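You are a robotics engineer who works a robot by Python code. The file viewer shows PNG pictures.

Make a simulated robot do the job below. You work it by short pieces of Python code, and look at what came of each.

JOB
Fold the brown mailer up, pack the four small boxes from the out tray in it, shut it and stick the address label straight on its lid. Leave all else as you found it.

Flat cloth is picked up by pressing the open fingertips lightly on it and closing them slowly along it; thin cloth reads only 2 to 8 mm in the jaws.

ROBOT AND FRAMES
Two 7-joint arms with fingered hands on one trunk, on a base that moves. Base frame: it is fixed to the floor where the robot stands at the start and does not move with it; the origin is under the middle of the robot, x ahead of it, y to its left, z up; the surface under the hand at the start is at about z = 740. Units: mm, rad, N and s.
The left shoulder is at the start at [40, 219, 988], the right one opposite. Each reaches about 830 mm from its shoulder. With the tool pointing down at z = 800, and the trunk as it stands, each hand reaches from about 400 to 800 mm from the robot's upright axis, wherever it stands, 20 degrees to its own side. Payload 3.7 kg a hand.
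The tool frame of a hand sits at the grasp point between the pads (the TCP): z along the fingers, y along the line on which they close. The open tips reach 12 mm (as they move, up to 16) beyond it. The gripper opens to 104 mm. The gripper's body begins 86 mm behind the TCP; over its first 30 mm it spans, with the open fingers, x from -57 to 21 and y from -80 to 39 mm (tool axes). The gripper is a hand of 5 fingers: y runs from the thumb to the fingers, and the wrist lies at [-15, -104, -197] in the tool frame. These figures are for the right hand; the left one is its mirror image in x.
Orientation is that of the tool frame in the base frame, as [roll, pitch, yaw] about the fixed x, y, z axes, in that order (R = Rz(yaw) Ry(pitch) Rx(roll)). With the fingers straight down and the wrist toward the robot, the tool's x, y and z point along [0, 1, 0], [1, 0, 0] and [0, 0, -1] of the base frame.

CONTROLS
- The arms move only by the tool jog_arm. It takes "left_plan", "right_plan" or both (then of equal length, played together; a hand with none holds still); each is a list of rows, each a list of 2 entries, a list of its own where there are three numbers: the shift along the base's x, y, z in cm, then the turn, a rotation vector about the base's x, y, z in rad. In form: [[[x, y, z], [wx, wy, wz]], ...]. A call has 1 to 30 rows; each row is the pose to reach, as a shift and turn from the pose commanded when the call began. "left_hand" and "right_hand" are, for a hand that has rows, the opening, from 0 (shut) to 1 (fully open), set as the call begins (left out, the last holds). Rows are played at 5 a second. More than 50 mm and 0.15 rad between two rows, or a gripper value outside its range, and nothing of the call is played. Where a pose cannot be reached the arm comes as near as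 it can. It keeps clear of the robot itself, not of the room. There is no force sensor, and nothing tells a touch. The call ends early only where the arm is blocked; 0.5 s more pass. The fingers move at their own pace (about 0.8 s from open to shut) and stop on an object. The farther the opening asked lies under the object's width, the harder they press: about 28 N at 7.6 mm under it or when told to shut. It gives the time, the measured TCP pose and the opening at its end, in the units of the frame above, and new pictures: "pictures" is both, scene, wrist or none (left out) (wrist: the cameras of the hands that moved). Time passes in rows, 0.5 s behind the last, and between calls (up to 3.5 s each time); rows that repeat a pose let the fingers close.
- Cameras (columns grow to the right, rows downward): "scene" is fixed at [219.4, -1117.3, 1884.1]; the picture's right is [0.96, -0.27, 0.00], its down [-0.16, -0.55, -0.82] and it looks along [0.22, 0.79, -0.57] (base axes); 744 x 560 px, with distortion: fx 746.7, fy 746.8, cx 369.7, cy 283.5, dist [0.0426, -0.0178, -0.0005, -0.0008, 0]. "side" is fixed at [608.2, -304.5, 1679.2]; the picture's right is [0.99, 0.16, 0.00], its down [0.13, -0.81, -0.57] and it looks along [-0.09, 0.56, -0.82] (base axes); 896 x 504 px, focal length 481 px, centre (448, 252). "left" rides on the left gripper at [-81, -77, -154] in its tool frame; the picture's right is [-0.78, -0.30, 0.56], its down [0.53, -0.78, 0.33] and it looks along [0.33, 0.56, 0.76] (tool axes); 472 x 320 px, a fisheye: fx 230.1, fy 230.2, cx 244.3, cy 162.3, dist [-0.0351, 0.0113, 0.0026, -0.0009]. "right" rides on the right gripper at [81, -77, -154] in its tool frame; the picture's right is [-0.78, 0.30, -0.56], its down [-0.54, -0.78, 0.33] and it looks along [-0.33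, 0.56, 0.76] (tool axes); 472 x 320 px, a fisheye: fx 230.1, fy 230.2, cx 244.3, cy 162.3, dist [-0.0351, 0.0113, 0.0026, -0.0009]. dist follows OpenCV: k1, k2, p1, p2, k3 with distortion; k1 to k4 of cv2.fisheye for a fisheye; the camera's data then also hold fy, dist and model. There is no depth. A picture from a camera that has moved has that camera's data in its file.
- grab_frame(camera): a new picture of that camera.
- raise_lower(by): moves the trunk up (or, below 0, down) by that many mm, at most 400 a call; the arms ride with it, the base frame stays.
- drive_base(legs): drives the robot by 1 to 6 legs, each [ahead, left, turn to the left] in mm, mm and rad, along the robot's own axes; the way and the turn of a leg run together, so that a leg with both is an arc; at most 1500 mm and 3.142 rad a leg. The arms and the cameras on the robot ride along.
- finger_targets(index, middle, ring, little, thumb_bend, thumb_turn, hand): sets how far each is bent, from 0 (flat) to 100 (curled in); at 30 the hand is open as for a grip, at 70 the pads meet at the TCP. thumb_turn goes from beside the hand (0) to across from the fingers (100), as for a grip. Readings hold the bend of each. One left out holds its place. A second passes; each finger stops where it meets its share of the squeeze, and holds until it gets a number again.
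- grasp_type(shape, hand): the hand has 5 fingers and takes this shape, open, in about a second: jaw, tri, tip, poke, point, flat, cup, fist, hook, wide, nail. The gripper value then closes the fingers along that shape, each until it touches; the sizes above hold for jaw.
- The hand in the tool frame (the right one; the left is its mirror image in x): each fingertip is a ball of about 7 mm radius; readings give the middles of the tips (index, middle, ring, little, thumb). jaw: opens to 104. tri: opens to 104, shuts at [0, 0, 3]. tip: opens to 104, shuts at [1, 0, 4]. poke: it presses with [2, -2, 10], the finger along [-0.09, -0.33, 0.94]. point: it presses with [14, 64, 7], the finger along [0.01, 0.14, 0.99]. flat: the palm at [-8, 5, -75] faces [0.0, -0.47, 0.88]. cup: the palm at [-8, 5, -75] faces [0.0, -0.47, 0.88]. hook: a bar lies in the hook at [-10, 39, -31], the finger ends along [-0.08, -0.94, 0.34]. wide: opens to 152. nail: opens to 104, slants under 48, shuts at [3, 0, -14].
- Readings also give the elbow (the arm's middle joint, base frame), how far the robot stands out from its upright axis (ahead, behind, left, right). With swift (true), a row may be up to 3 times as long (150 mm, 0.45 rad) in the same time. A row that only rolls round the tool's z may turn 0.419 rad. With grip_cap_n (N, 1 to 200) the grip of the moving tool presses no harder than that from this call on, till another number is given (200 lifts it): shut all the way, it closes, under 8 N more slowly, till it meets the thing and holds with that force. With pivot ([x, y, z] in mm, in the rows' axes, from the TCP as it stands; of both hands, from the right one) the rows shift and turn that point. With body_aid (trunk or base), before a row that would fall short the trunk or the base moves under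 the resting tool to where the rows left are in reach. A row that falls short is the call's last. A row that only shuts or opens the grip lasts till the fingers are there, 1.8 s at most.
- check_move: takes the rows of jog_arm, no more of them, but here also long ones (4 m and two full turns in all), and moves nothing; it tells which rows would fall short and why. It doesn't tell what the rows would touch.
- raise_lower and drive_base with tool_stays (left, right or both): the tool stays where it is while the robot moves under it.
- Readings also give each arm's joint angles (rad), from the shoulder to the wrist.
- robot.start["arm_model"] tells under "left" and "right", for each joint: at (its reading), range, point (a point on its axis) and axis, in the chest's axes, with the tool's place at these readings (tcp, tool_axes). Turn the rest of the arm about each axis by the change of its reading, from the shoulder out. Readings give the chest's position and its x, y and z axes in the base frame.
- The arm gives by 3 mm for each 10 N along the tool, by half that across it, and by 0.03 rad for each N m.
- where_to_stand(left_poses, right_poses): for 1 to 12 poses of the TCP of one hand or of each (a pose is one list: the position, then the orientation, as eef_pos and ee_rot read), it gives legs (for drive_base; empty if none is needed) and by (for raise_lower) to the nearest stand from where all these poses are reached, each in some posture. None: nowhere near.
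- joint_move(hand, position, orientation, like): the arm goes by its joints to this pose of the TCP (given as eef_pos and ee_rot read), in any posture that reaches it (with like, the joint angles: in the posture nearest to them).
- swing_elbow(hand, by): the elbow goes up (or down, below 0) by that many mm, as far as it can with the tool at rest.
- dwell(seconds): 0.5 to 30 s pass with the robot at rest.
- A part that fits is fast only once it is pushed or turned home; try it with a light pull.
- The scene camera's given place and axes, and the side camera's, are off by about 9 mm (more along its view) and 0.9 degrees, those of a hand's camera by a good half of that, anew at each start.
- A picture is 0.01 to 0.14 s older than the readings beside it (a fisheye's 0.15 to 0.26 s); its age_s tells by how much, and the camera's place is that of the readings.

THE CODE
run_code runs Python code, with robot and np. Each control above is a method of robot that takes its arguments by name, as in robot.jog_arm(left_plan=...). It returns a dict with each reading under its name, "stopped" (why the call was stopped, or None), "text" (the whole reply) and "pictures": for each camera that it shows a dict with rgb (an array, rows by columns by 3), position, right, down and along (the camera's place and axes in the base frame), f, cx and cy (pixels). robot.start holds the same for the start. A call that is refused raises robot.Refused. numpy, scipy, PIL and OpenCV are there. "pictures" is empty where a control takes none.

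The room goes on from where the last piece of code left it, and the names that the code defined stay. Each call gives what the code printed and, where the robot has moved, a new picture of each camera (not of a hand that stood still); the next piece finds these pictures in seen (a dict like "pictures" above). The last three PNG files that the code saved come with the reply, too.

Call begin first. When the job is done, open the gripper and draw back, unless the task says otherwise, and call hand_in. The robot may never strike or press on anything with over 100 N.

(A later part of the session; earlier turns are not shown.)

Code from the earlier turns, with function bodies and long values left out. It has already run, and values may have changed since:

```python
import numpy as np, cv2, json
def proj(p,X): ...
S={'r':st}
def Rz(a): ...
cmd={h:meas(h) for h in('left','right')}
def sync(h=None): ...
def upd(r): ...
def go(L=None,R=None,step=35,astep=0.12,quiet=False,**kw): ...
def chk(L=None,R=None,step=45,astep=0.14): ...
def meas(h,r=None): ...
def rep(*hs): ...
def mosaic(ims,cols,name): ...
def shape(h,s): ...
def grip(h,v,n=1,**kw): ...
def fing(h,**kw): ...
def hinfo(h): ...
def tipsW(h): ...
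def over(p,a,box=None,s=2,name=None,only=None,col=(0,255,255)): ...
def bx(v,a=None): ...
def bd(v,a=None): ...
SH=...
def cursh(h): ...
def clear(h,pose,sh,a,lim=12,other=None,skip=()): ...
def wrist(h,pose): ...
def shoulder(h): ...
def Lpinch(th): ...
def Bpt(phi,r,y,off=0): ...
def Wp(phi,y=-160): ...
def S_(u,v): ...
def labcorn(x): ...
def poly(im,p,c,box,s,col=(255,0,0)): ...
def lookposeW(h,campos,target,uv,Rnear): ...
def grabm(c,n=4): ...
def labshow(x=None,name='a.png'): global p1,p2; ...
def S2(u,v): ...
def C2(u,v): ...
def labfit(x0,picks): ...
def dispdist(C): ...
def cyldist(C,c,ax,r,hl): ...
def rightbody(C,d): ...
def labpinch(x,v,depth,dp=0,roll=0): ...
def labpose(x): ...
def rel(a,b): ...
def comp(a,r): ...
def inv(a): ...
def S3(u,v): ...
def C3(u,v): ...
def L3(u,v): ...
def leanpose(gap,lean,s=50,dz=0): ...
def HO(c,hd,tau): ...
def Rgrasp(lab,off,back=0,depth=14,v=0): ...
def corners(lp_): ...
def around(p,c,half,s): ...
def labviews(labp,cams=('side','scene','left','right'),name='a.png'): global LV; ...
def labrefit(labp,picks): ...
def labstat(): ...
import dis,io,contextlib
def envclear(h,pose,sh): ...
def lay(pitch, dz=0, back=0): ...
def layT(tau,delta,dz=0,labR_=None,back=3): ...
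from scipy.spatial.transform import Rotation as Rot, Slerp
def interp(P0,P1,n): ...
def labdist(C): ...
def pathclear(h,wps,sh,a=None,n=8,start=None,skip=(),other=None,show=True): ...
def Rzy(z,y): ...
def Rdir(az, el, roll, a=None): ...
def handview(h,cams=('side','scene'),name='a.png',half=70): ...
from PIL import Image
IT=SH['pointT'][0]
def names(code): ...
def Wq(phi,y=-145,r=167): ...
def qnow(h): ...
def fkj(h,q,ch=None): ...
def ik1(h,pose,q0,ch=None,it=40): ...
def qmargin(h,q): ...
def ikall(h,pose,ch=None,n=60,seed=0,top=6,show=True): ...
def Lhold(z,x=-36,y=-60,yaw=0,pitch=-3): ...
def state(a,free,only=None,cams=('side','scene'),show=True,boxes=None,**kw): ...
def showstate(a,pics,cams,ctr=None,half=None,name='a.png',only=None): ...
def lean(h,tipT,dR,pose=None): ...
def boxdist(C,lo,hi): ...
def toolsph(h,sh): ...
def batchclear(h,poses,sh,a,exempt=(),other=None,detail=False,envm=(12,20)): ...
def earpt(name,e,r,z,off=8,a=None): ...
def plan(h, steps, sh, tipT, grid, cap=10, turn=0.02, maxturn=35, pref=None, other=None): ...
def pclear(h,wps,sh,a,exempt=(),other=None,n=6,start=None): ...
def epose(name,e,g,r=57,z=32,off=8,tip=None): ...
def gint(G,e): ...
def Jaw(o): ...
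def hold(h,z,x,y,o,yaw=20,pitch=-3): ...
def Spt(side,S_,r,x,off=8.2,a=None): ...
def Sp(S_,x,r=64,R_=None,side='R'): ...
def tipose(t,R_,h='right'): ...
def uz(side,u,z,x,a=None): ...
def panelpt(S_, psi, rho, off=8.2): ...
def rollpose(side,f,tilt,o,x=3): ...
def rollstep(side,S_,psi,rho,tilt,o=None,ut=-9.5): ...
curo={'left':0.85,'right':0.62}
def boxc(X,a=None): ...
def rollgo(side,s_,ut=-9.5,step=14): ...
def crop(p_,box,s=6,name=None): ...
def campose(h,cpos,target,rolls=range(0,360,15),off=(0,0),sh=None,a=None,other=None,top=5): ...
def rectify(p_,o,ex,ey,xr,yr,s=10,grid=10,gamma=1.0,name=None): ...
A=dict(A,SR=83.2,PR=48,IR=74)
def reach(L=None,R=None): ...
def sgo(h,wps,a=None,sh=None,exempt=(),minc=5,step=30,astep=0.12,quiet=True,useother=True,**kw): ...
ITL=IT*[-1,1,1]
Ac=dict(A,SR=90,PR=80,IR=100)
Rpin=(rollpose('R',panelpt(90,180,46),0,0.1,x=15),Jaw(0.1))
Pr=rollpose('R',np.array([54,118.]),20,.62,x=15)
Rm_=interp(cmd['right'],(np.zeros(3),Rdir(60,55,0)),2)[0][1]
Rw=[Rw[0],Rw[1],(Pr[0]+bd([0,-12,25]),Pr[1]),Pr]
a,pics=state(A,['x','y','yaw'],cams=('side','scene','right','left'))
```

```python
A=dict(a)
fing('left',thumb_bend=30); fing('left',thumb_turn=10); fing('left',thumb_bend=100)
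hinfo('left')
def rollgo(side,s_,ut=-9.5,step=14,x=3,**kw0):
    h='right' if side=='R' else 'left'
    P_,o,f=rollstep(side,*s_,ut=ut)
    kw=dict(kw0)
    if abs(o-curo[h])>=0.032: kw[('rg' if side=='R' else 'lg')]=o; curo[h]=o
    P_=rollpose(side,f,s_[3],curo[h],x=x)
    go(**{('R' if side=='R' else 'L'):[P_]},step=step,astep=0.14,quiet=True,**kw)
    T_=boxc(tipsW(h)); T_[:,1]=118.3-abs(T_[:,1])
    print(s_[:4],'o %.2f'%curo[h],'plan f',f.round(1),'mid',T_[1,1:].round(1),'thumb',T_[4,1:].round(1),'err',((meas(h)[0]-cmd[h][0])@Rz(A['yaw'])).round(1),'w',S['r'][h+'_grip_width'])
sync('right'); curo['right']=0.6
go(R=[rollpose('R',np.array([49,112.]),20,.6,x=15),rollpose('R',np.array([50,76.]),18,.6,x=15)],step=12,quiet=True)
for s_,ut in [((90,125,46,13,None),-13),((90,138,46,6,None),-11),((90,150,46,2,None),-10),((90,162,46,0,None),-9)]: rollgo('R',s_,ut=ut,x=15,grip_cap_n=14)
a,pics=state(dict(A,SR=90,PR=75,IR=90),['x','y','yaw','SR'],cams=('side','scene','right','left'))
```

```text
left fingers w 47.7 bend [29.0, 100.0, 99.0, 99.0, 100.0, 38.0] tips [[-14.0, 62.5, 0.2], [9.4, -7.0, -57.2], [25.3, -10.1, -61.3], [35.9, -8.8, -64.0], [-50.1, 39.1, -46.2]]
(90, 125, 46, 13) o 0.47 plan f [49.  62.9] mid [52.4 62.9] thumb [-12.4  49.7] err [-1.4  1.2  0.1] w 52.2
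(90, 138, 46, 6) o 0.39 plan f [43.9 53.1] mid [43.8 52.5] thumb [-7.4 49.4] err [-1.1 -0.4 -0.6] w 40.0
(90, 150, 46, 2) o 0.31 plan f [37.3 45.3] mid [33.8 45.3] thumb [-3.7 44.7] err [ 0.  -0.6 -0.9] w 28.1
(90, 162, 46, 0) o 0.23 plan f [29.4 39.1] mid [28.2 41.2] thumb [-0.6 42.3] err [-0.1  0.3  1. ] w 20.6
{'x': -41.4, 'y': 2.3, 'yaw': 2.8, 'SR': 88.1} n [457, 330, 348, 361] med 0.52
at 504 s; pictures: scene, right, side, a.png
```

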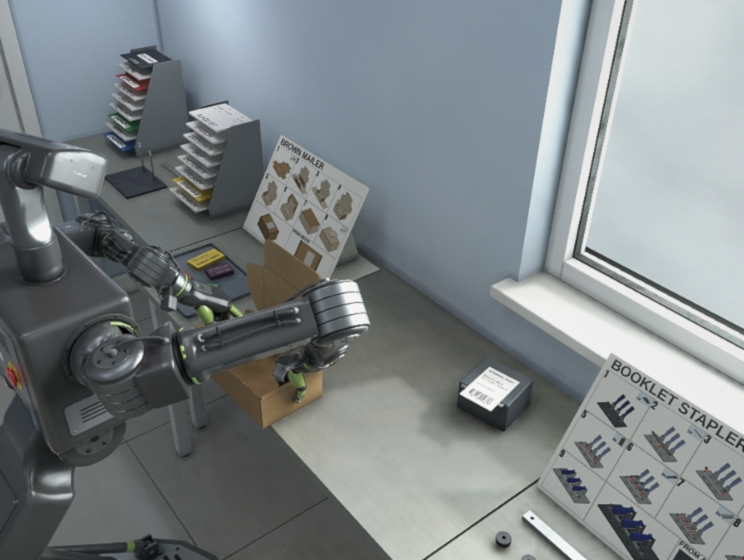

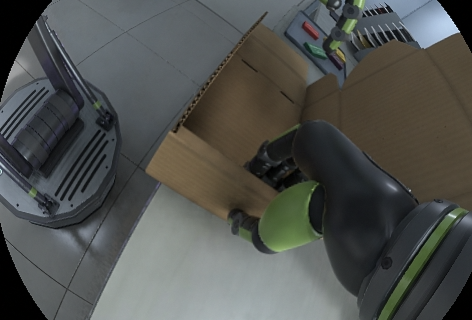

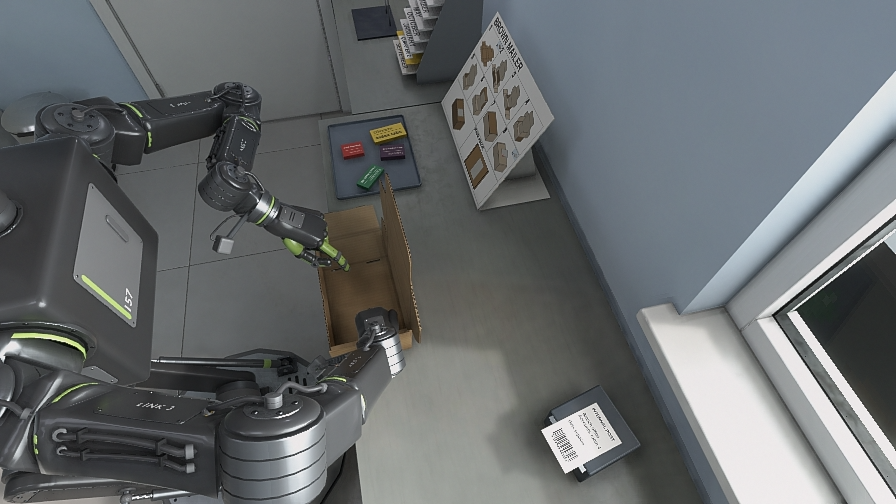

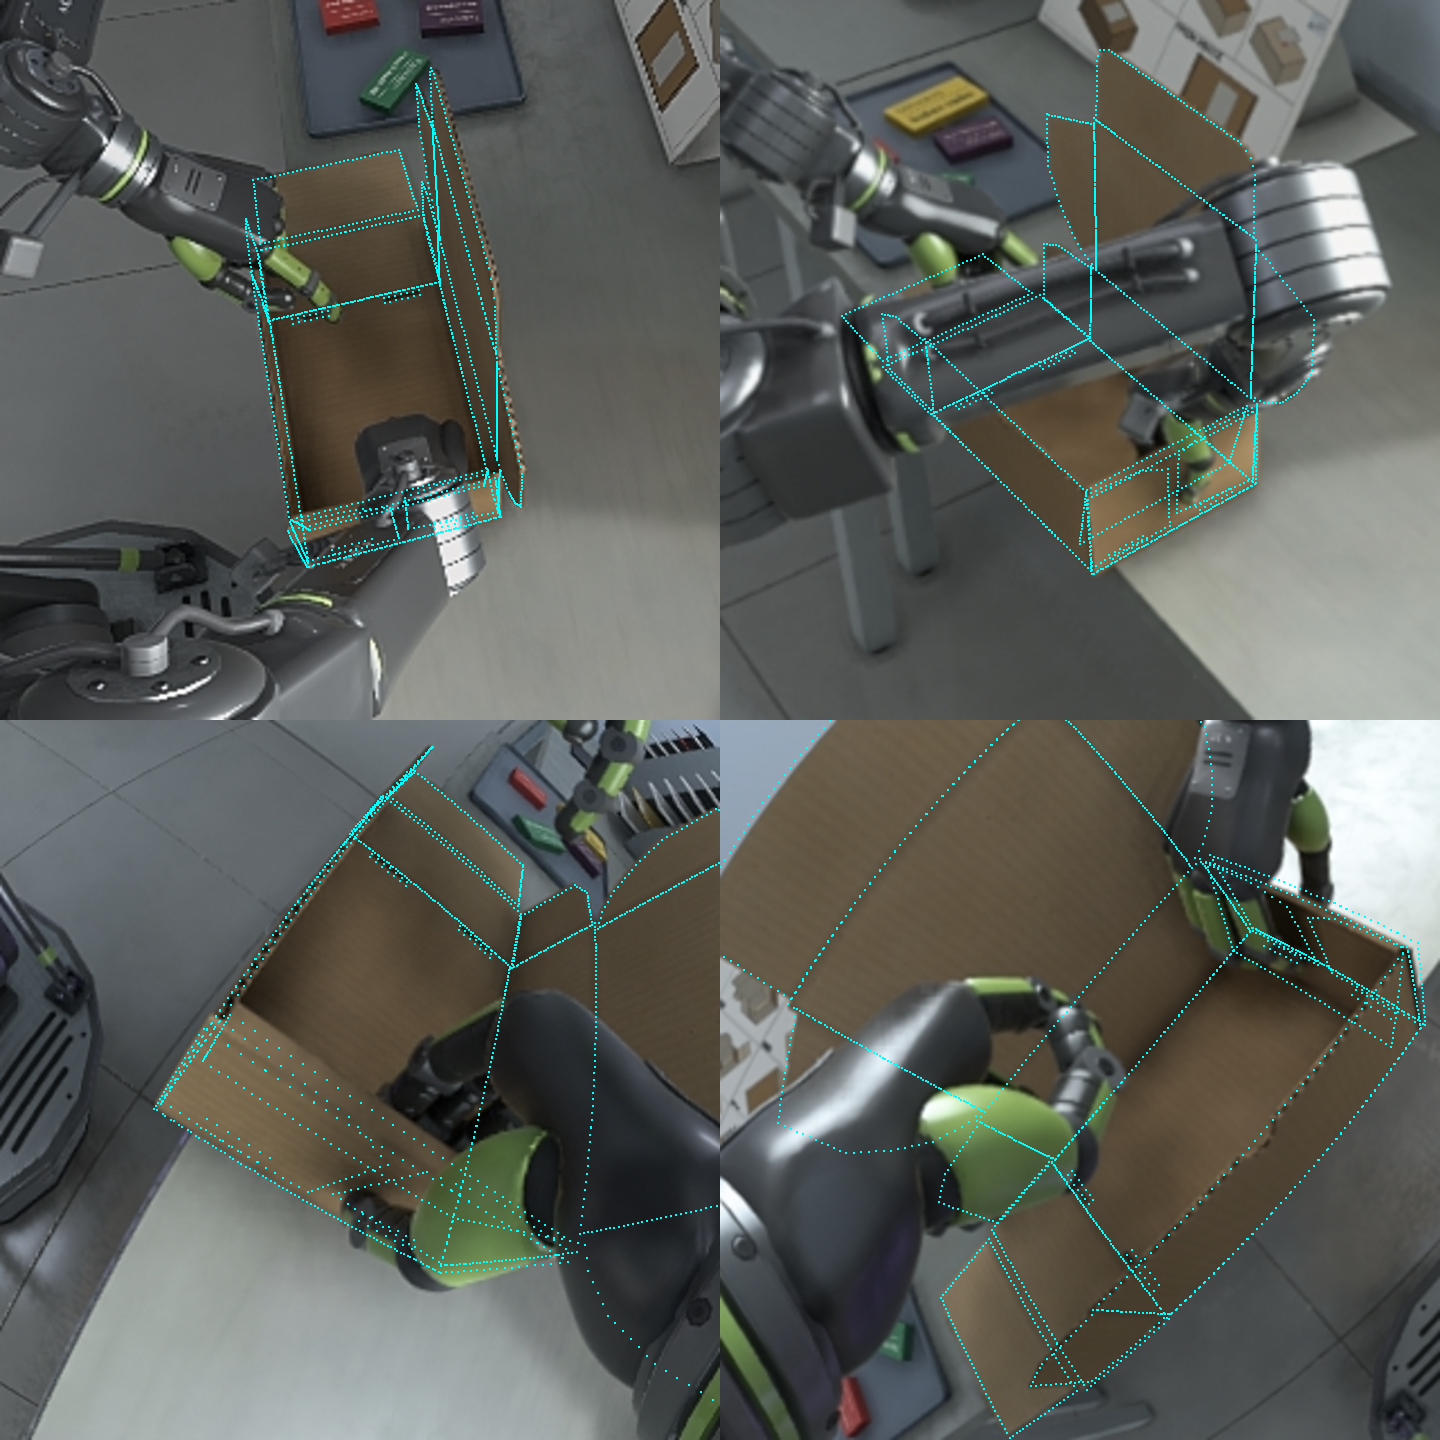

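```python
A=dict(a,SR=91,PR=72,IR=99)
rep()
Rpin=(meas('right'),cursh('right'))
allc=[]
for cp_ in ([-50,40,150],[-45,70,170],[-55,20,180]):
  for off in ((0.9,0.1),(0.5,-0.4),(0.9,-0.4),(1.2,-0.1)):
    print(cp_,off); cands=campose('left',bx(cp_),bx([-41,-110,10]),off=off,other=Rpin,top=1); allc.append(cands[:1])
```

```text
left pos [-113.42   48.6   879.6 ] err [-2.16  1.1  -1.71] rerr [-0.13 -0.03 -0.15] w 30.2 q [0.99, 0.73, -1.31, 2.5, 0.52, -1.6, 1.22] elb [-225.  384. 1011.]
right pos [ -31.8  -111.89  785.1 ] err [-0.11  0.3   1.04] rerr [ 0.28 -0.27  0.12] w 20.6 q [1.84, 0.48, -2.53, 1.74, -0.24, 0.31, 1.58] elb [-117. -383. 1203.]
[-50, 40, 150] (0.9, 0.1)
turn 105 margin 0.69 clear 23 F-palm [-186.  -20.  737.]
[-50, 40, 150] (0.5, -0.4)
turn 100 margin 1.01 clear 14 F-idx1 [-199.  -52.  763.]
[-50, 40, 150] (0.9, -0.4)
turn 104 margin 0.97 clear 37 F-palm [-221.  -29.  768.]
[-50, 40, 150] (1.2, -0.1)
turn 101 margin 0.77 clear 32 F-palm [-211.   -0.  748.]
[-45, 70, 170] (0.9, 0.1)
turn 102 margin 0.78 clear 14 F-palm [-183.   12.  756.]
[-45, 70, 170] (0.5, -0.4)
turn 114 margin 1.06 clear 32 F-palm [-204.  -44.  810.]
[-45, 70, 170] (0.9, -0.4)
turn 105 margin 0.91 clear 35 F-palm [-221.    1.  793.]
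[-45, 70, 170] (1.2, -0.1)
turn 100 margin 0.86 clear 26 F-palm [-209.   31.  769.]
[-55, 20, 180] (0.9, 0.1)
turn 97 margin 0.70 clear 15 F-idx1 [-181.   -6.  752.]
[-55, 20, 180] (0.5, -0.4)
turn 93 margin 0.89 clear 13 F-idx1 [-200.  -47.  775.]
[-55, 20, 180] (0.9, -0.4)
turn 96 margin 0.81 clear 32 F-idx1 [-218.  -18.  779.]
[-55, 20, 180] (1.2, -0.1)
turn 99 margin 0.73 clear 35 F-palm [-213.    3.  771.]
at 504 s; pictures: none, as the robot has not moved
```

```python
go(R=[cmd['right'][0]+bd([0,-3,0])],rg=0.0,grip_cap_n=12,quiet=True); curo['right']=0
grip('right',0,2)
hinfo('right')
a,pics=state(dict(A,SR=91,PR=72,IR=108),['x','y','yaw','SR'],cams=('side','scene','right','left'),show=False)
A=dict(a)
T_=boxc(tipsW('right')); T_[:,1]=118.3-abs(T_[:,1]); print(T_)
SH['pointL']=cursh('left')
GP=Rdir(-58,72,0)
def lpress(z,x=-52,u=7,R_=None):
    R_=GP if R_ is None else R_
    return (bx([x,-118.3+u,z])-R_@ITL,R_)
Lw=[(bx([-30,-10,150])-Rdir(-45,70,0)@ITL,Rdir(-45,70,0)),lpress(125,x=-56),lpress(100)]
sgo('left',Lw,minc=5)
a,pics=state(A,[],cams=('side','scene','right','left'))
```

```text
right jaw w 11.1 bend [67.0, 67.0, 66.0, 69.0, 66.0, 100.0] tips [[5.6, 12.5, 3.3], [-10.0, 12.6, 3.3], [-27.5, 12.8, -1.0], [-43.0, 10.9, -11.1], [0.1, -8.4, 1.1]]
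{'x': -41.0, 'y': 2.1, 'yaw': 2.8, 'SR': 91.6} n [468, 323, 363, 409] med 0.54
[[-2.37 14.42 39.93]
 [13.23 14.7  40.01]
 [30.71 15.08 44.4 ]
 [46.18 13.31 54.56]
 [ 3.36 -6.42 42.06]]
left moved; least clearance 10 wp2 PR-idx3; err 1.7
at 509 s; pictures: scene, right, left, side, a.png
```

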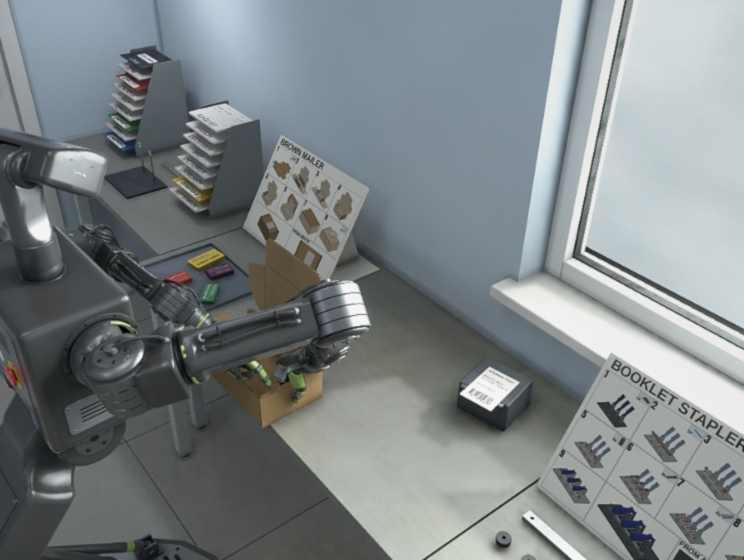

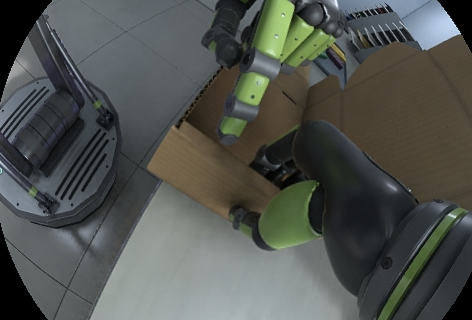

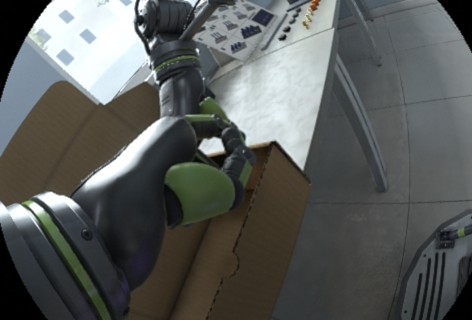

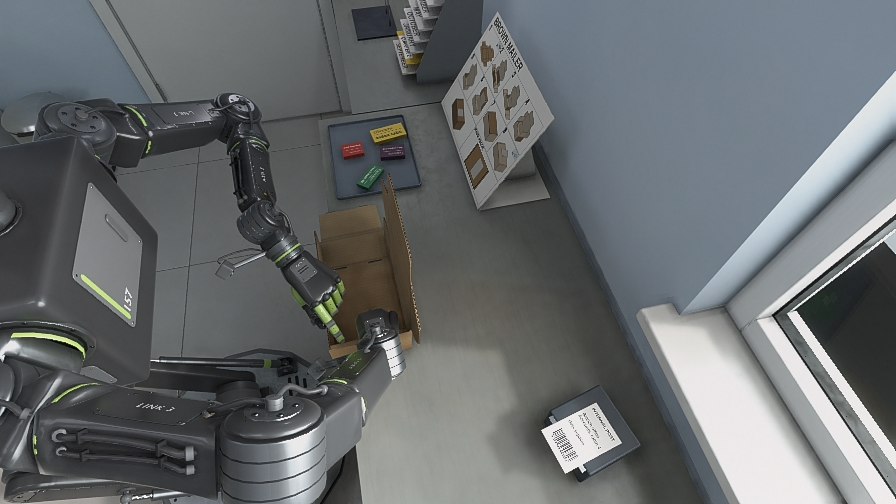

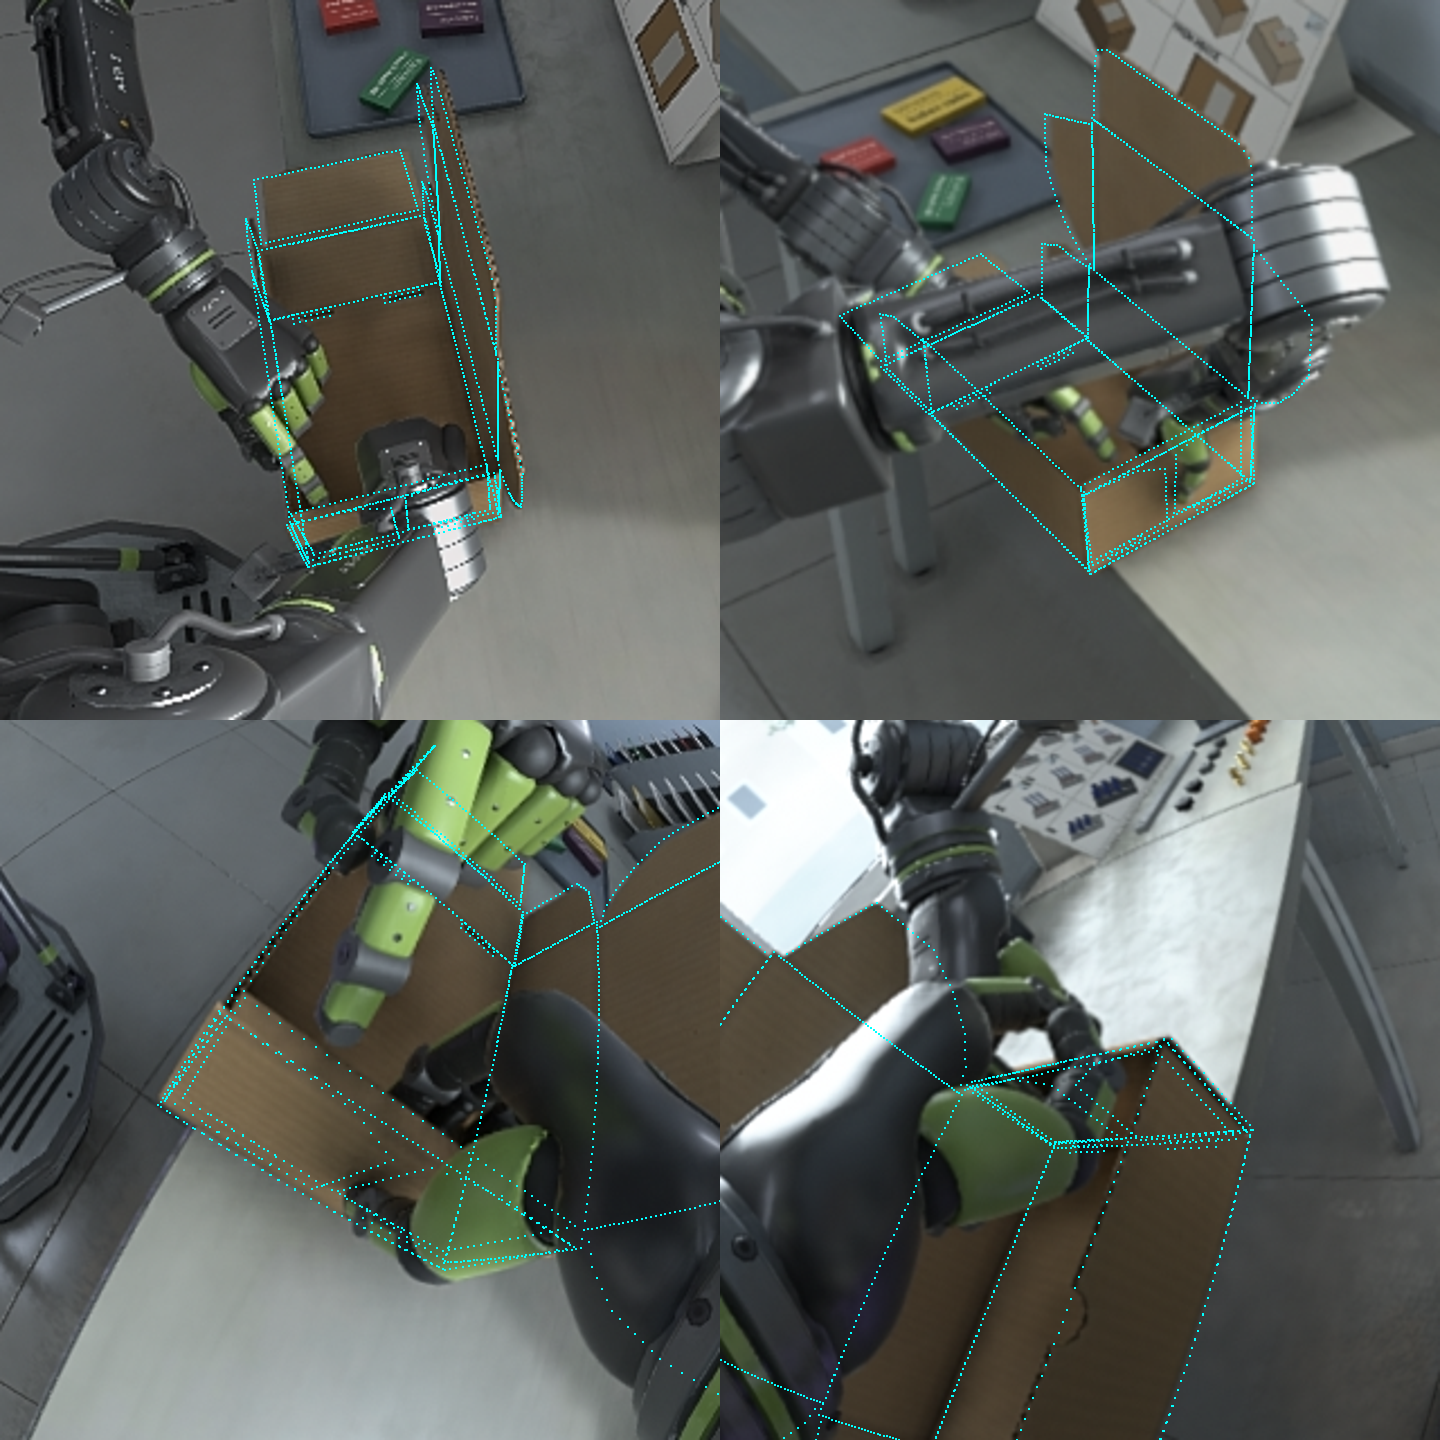

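```python
pb=grabm('right',6)
sync('left')
go(L=[lpress(95,x=-44,u=7.5)],step=6,quiet=True)
def lstat():
    t=boxc(tipsW('left')[0]); e=(meas('left')[0]-cmd['left'][0])@Rz(A['yaw'])
    print('left tip',t.round(1),'u %.1f'%(118.3+t[1]),'err',e.round(1),'tipT',cursh('left')[0])
lstat()
for z_ in (90,86,82,79):
    go(L=[lpress(z_,x=-44,u=7.5)],step=4,quiet=True); lstat()
hinfo('right')
pa=grabm('right',6)
mosaic([crop(pb,(140,90,260,210),6),crop(pa,(140,90,260,210),6)],2,'a.png')
```

```text
left tip [ -45.5 -110.6   93.4] u 7.7 err [-1.9 -0.  -1.3] tipT [14.  62.5  0.2]
left tip [ -45.1 -110.3   90.1] u 8.0 err [-1.5  0.2 -0.9] tipT [14.  62.9 -1. ]
left tip [ -44.6 -111.9   88.6] u 6.4 err [-1.4 -0.3  0.9] tipT [14.2 64.2 -1.2]
left tip [ -44.1 -114.8   87. ] u 3.5 err [-1.  -1.8  1.6] tipT [15.2 65.8 -2.1]
left tip [ -42.9 -115.2   87.7] u 3.1 err [-0.7 -1.   3.7] tipT [14.8 67.8 -2.8]
right jaw w 10.0 bend [67.0, 67.0, 66.0, 69.0, 67.0, 100.0] tips [[6.1, 11.4, 3.7], [-10.3, 11.1, 2.7], [-27.5, 12.8, -1.0], [-43.0, 10.9, -11.1], [0.2, -8.2, 2.3]]
at 513 s; pictures: scene, left, side, a.png
```

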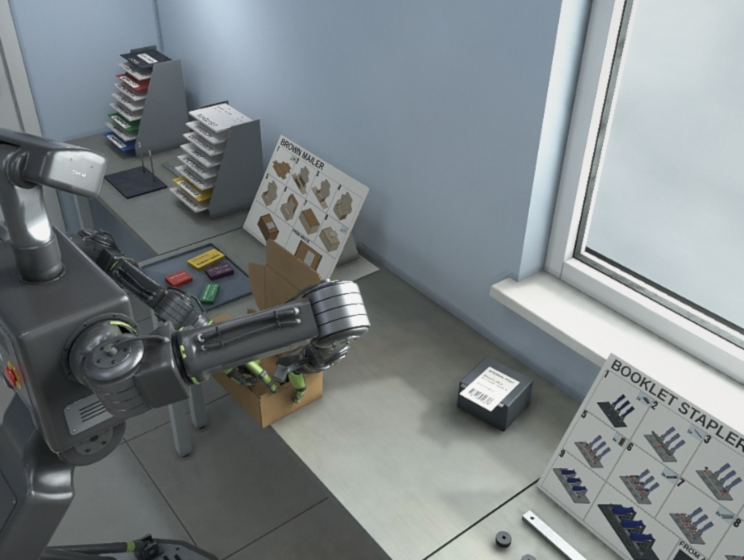

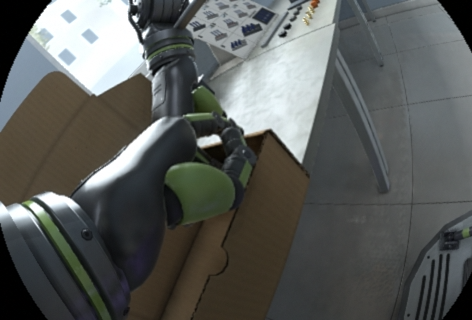

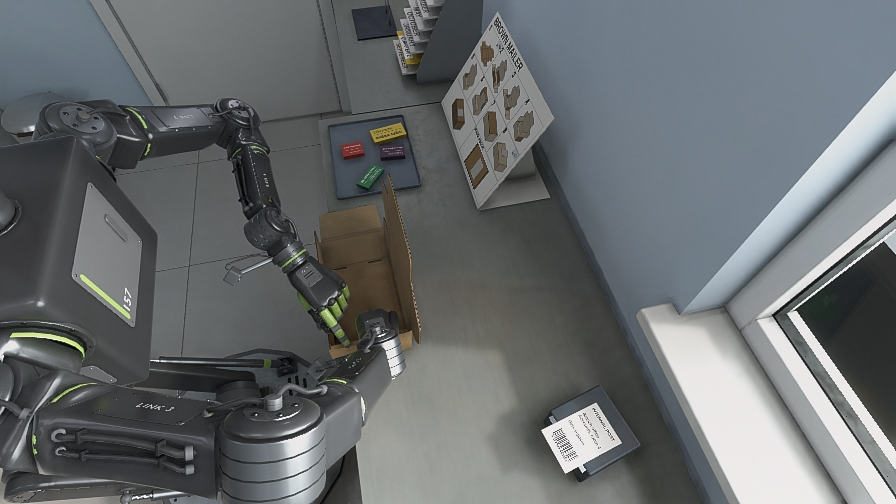

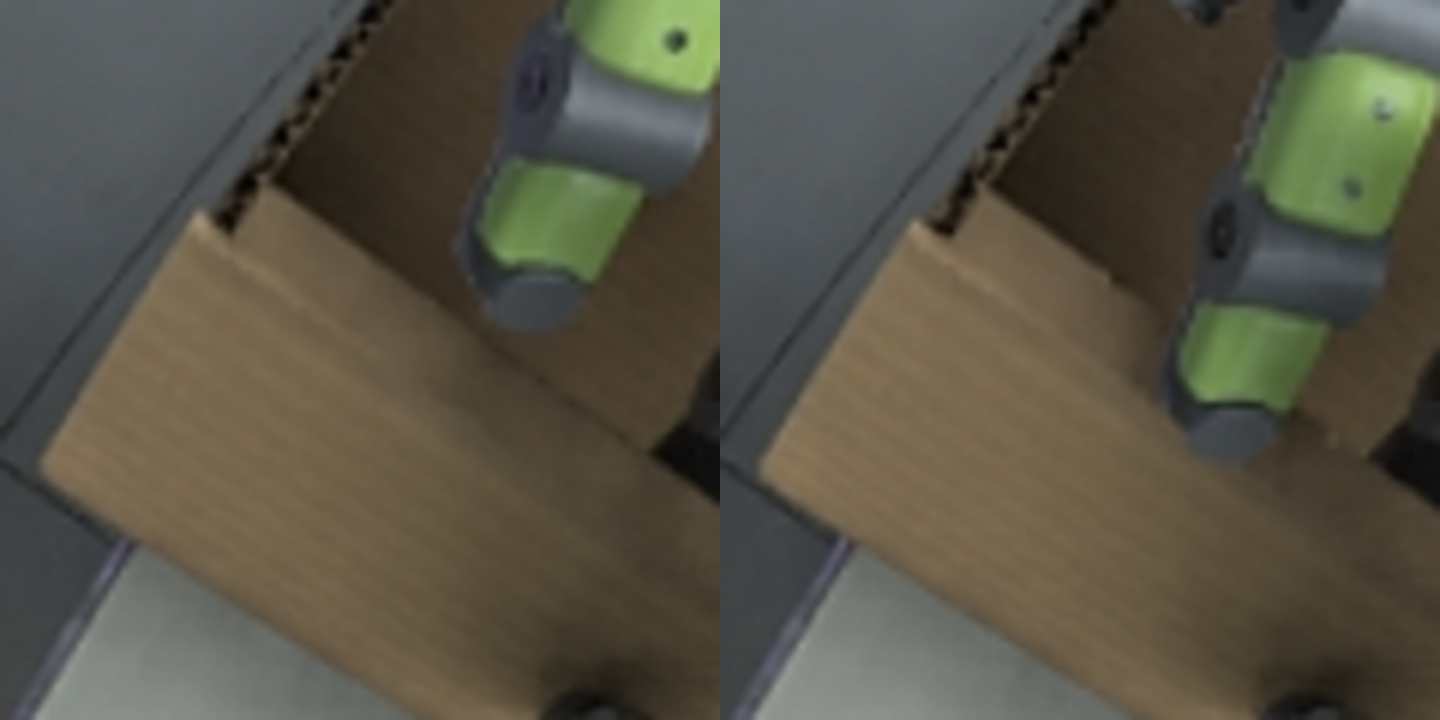

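```python
go(L=[lpress(100,x=-44,u=7.5),lpress(135,x=-50,u=12)],step=10,quiet=True)
hinfo('right')
shape('left','poke'); upd(robot.dwell(seconds=0.7)); hinfo('left')
PK=cursh('left')[0]*[-1,1,1]
Rpin=(meas('right'),cursh('right'))
ex={('PR','idx3'),('SR','idx3'),('IR','idx3'),('FER','idx3'),('PR','idx2')}
for g in ((-58,72,0),(-40,72,0),(-20,72,0),(0,72,0),(-40,65,0),(-20,65,0),(-40,72,-15),(-40,72,15)):
  for x_ in (-44,-50):
    R_=Rdir(*g); P_=(bx([x_,-111,88])-R_@PK,R_)
    sol=ikall('left',P_,n=12,show=False)
    print(g,x_,batchclear('left',[P_],cursh('left'),A,ex,Rpin,True),sol[0][0].round(2) if sol else None)
```

```text
right jaw w 9.9 bend [67.0, 67.0, 66.0, 69.0, 67.0, 100.0] tips [[6.1, 11.4, 3.7], [-10.4, 11.0, 2.7], [-27.5, 12.8, -1.0], [-43.0, 10.9, -11.1], [1.0, -8.1, 3.0]]
left poke w 0.0 bend [71.0, 93.0, 95.0, 96.0, 100.0, 100.0] tips [[-2.2, -0.4, 3.3], [9.2, -4.1, -48.0], [25.2, -7.3, -54.7], [36.7, -9.6, -61.8], [-5.8, -3.3, -41.1]]
(-58, 72, 0) -44 (array([-23.84]), array(['other-ring1'], dtype=object)) 0.91
(-58, 72, 0) -50 (array([-17.89]), array(['other-ring1'], dtype=object)) 0.91
(-40, 72, 0) -44 (array([-17.62]), array(['other-ring1'], dtype=object)) 0.79
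(-40, 72, 0) -50 (array([-12.74]), array(['other-ring1'], dtype=object)) 0.78
(-20, 72, 0) -44 (array([-16.43]), array(['other-mid1'], dtype=object)) 0.47
(-20, 72, 0) -50 (array([-10.54]), array(['other-mid1'], dtype=object)) 0.45
(0, 72, 0) -44 (array([-12.55]), array(['other-mid1'], dtype=object)) 0.27
(0, 72, 0) -50 (array([-6.96]), array(['other-mid1'], dtype=object)) 0.26
(-40, 65, 0) -44 (array([-13.98]), array(['other-ring1'], dtype=object)) 0.84
(-40, 65, 0) -50 (array([-9.13]), array(['other-ring1'], dtype=object)) 0.84
(-20, 65, 0) -44 (array([-11.69]), array(['other-mid1'], dtype=object)) 0.55
(-20, 65, 0) -50 (array([-5.7]), array(['other-mid1'], dtype=object)) 0.54
(-40, 72, -15) -44 (array([-18.09]), array(['other-mid1'], dtype=object)) 0.63
(-40, 72, -15) -50 (array([-12.62]), array(['other-ring1'], dtype=object)) 0.61
(-40, 72, 15) -44 (array([-20.87]), array(['other-ring1'], dtype=object)) 0.86
(-40, 72, 15) -50 (array([-14.89]), array(['other-ring1'], dtype=object)) 0.85
at 517 s; pictures: scene, left, side
```

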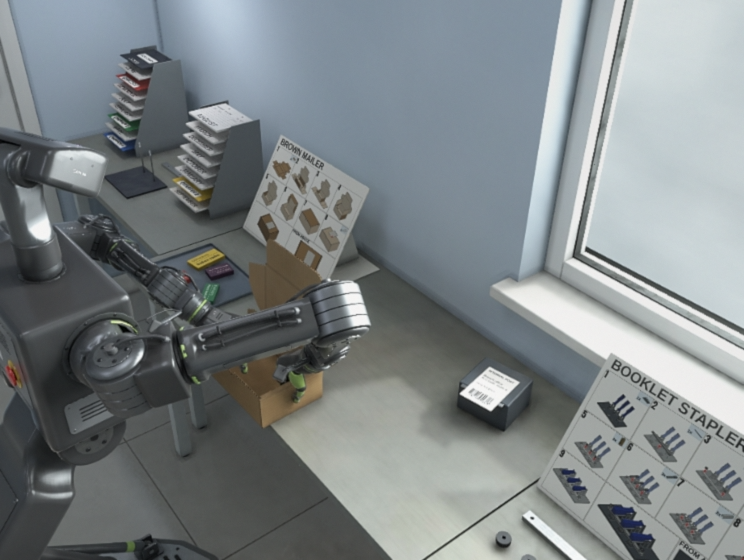

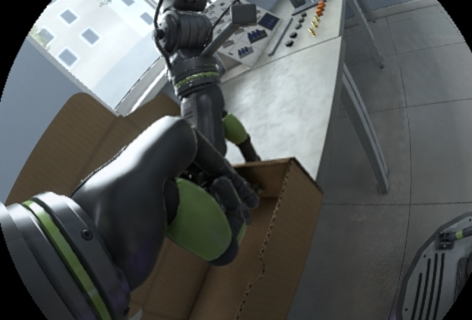

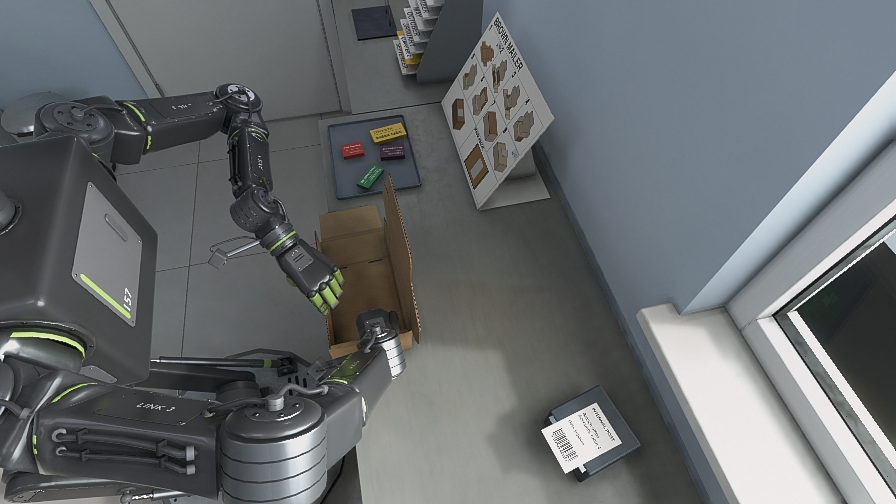

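```python
pl=grabm('left',6)
print(boxc(pl['position']))
b=(215,145,315,245)
mosaic([crop(pl,b,7.2),over(pl,A,box=b,s=7.2)],2,'a.png')
```

```text
[-202.54   12.65  237.91]
at 517 s; pictures: a.png
```

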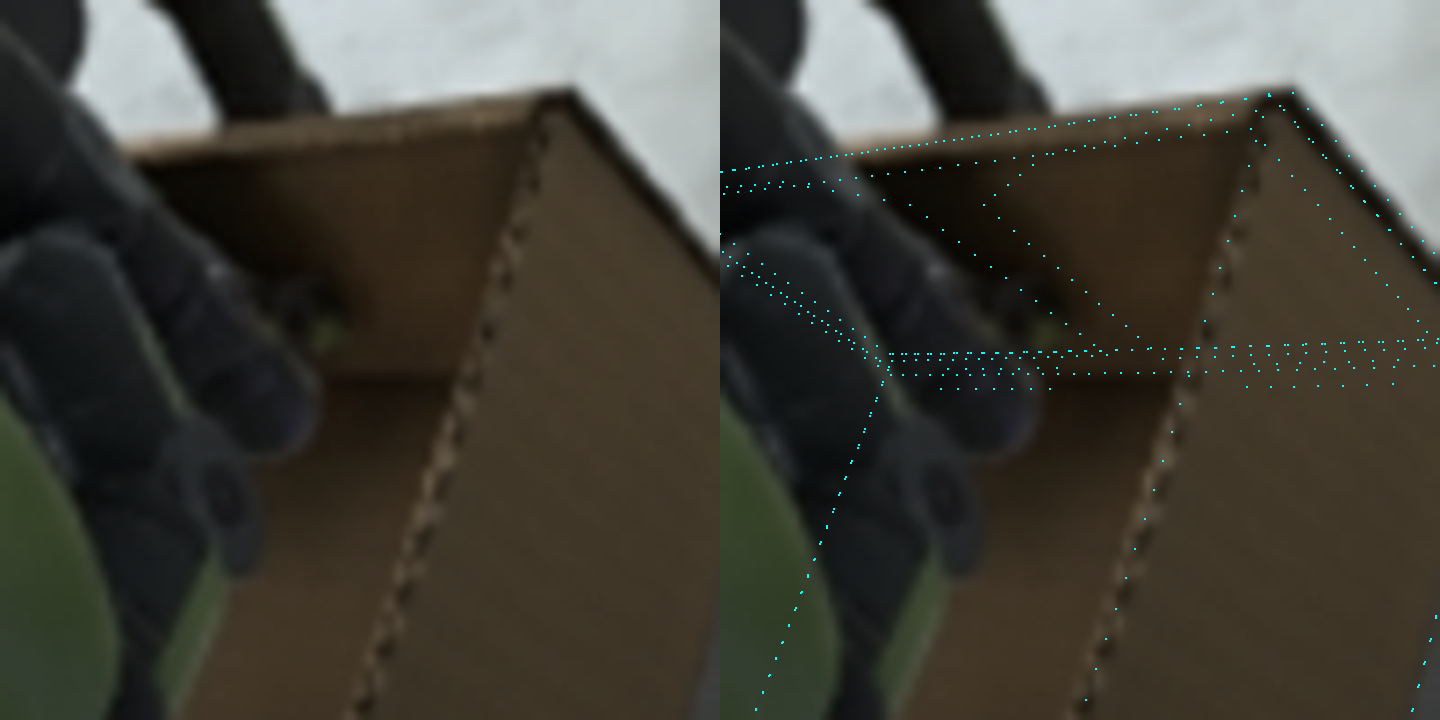

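```python
allc=[]
for cp_ in ([-50,-10,125],[-50,10,125],[-48,-30,150],[-50,20,140]):
  for off in ((0.6,-0.4),(0.9,-0.3),(1.2,-0.1),(1.2,-0.5)):
    print(cp_,off); cands=campose('left',bx(cp_),bx([-41,-110,5]),off=off,other=Rpin,top=1); allc.append(cands[:1])
```

```text
[-50, -10, 125] (0.6, -0.4)
turn 135 margin 0.74 clear 22 other-th1 [ -99. -198.  837.]
[-50, -10, 125] (0.9, -0.3)
turn 124 margin 0.74 clear 17 other-lit2 [-105. -199.  854.]
[-50, -10, 125] (1.2, -0.1)
turn 130 margin 0.74 clear 34 F-cam [-148. -191.  856.]
[-50, -10, 125] (1.2, -0.5)
turn 135 margin 0.80 clear 33 F-cam [-139. -193.  877.]
[-50, 10, 125] (0.6, -0.4)
turn 131 margin 0.92 clear 16 F-flange [-202.  -72.  735.]
[-50, 10, 125] (0.9, -0.3)
turn 121 margin 0.83 clear 16 other-th1 [-103. -180.  872.]
[-50, 10, 125] (1.2, -0.1)
turn 121 margin 0.82 clear 29 other-th1 [-128. -176.  880.]
[-50, 10, 125] (1.2, -0.5)
turn 119 margin 0.88 clear 14 other-ring2 [ -98. -176.  904.]
[-48, -30, 150] (0.6, -0.4)
turn 130 margin 0.68 clear 20 F-idx1 [-202.  -72.  745.]
[-48, -30, 150] (0.9, -0.3)
turn 135 margin 0.63 clear 31 other-lit3 [-130. -208.  839.]
[-48, -30, 150] (1.2, -0.1)
turn 131 margin 0.62 clear 30 other-lit3 [-152. -203.  847.]
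[-48, -30, 150] (1.2, -0.5)
turn 126 margin 0.68 clear 18 F-idx1 [-215.   -9.  752.]
[-50, 20, 140] (0.6, -0.4)
turn 133 margin 0.86 clear 24 other-th1 [-100. -169.  866.]
[-50, 20, 140] (0.9, -0.3)
turn 126 margin 0.86 clear 30 other-th1 [-114. -169.  881.]
[-50, 20, 140] (1.2, -0.1)
turn 123 margin 0.85 clear 35 other-idx3 [-135. -165.  890.]
[-50, 20, 140] (1.2, -0.5)
turn 133 margin 0.81 clear 31 F-flange [-228.  -12.  753.]
at 517 s; pictures: none, as the robot has not moved
```

```python
V=allc[13][0]
print(V, wrist('left',V))
def viamid(h,V,offs=((0,0,0),(0,0,40),(0,0,80),(-30,40,40),(0,60,60),(30,60,80),(-30,0,0),(-30,80,40),(0,120,80),(30,0,120))):
    o_='left' if h=='right' else 'right'; best=None
    for of in offs:
        m=interp(cmd[h],V,2)[0]; m=(m[0]+np.array(of),m[1])
        ps_=interp(cmd[h],m,8)+interp(m,V,8)
        b,w=batchclear(h,ps_,cursh(h),A,(),(meas(o_),cursh(o_)),True)
        dw=min(np.linalg.norm(wrist(h,p_)-shoulder(h)) for p_ in ps_)
        sc=min(b.min(),25)-max(0,280-dw)
        if best is None or sc>best[0]: best=(sc,m,w[b.argmin()],dw)
    print('via',best[0],best[2],best[3]); return best[1]
m=viamid('left',V)
sgo('left',[m,V],minc=8)
pl=grabm('left',8)
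u=proj(pl,np.array([bx([-35,-110,15])]))[0]; b=(int(u[0]-60),int(u[1]-60),int(u[0]+60),int(u[1]+60))
mosaic([crop(pl,b,6),over(pl,A,box=b,s=6)],2,'a.png')
rectify(pl,bx([0,-109.5,0]),bd([-1,0,0]),[0,0,1],(-30,80),(-20,40),s=12,gamma=0.55,name='b.png')
```

```text
(array([-113.56, -168.96,  881.35]), array([[-0.2 , -0.89,  0.41],
       [-0.4 , -0.31, -0.86],
       [ 0.89, -0.33, -0.3 ]])) [-104.5    26.79  988.35]
via 25 F-idx3 284.14068879909007
left moved; least clearance 27 wp0 F-idx3; err 3.1
at 521 s; pictures: scene, left, side, a.png, b.png
```

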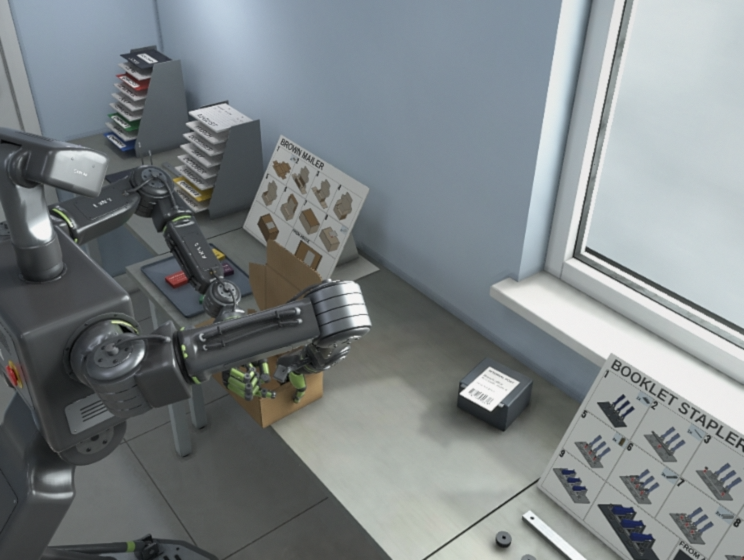

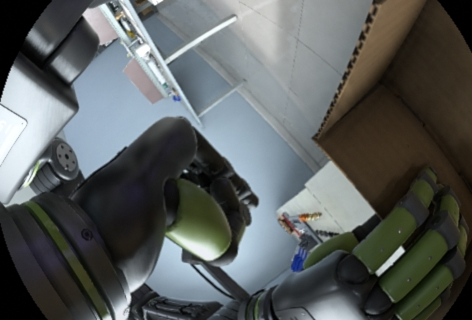

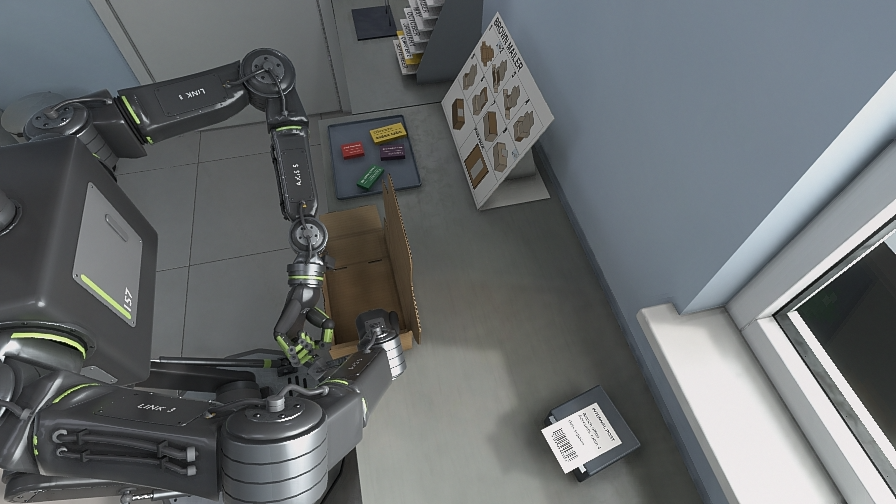

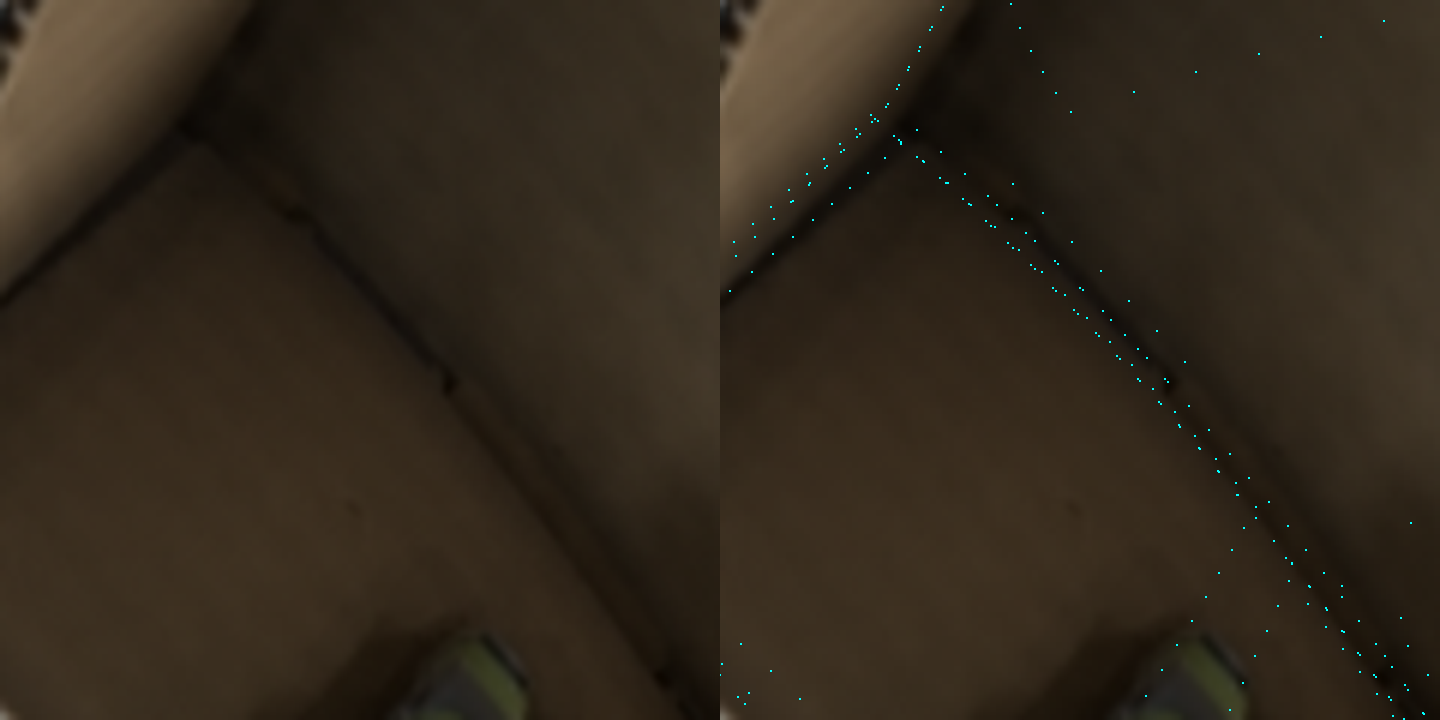

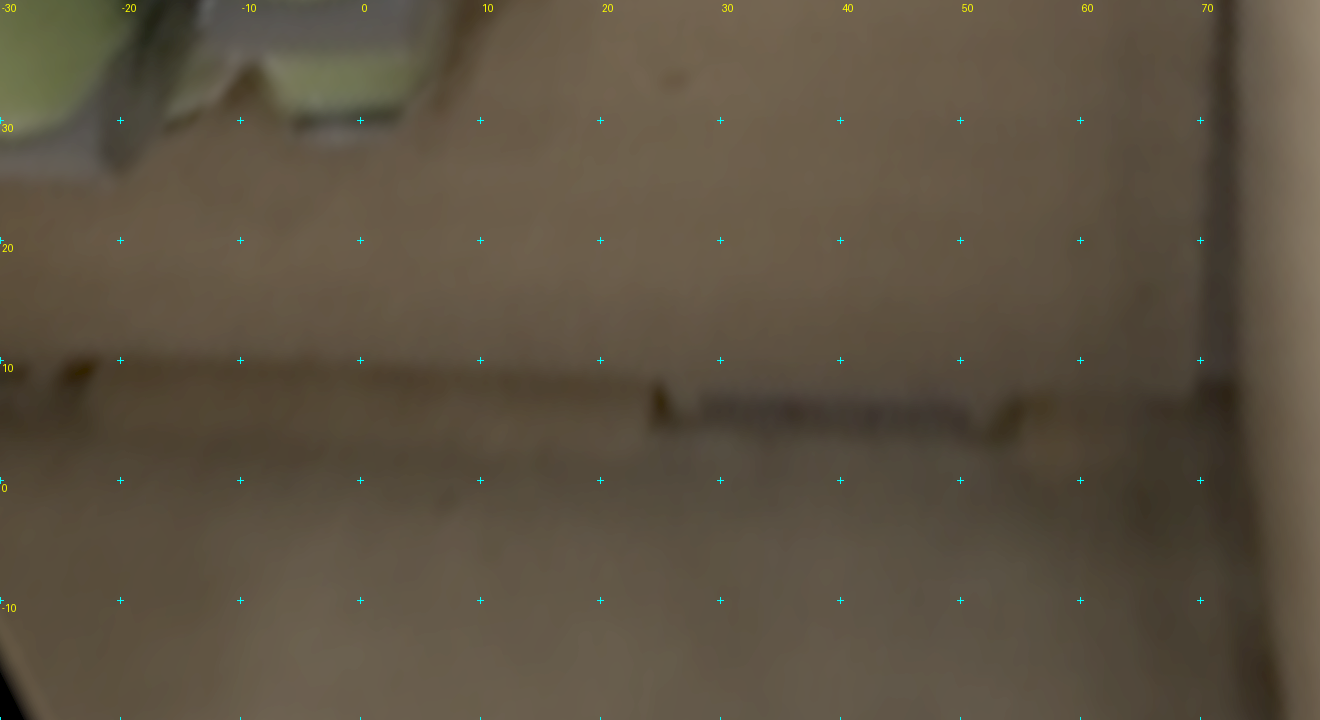

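```python
def foot(name=None,n=8,s=9):
    p_=grabm('left',n)
    return rectify(p_,bx([0,-109.5,0]),bd([-1,0,0]),[0,0,1],(-60,80),(-25,25),s=s,gamma=0.5,name=name)
i0=foot()
grip('right',0.135,3); hinfo('right')
i1=foot()
def vstack(ims_,name):
    W_=max(i.width for i in ims_); im=Image.new('RGB',(W_,sum(i.height+4 for i in ims_))); y=0
    for i in ims_: im.paste(i,(0,y)); y+=i.height+4
    im.save(name)
vstack([i0,i1],'a.png')
```

```text
right jaw w 13.5 bend [65.0, 65.0, 67.0, 67.0, 66.0, 100.0] tips [[5.7, 14.0, 3.9], [-10.5, 14.5, 4.5], [-27.5, 12.8, -1.0], [-43.2, 13.1, -12.0], [1.5, -11.2, 2.3]]
at 522 s; pictures: scene, right, side, a.png
```

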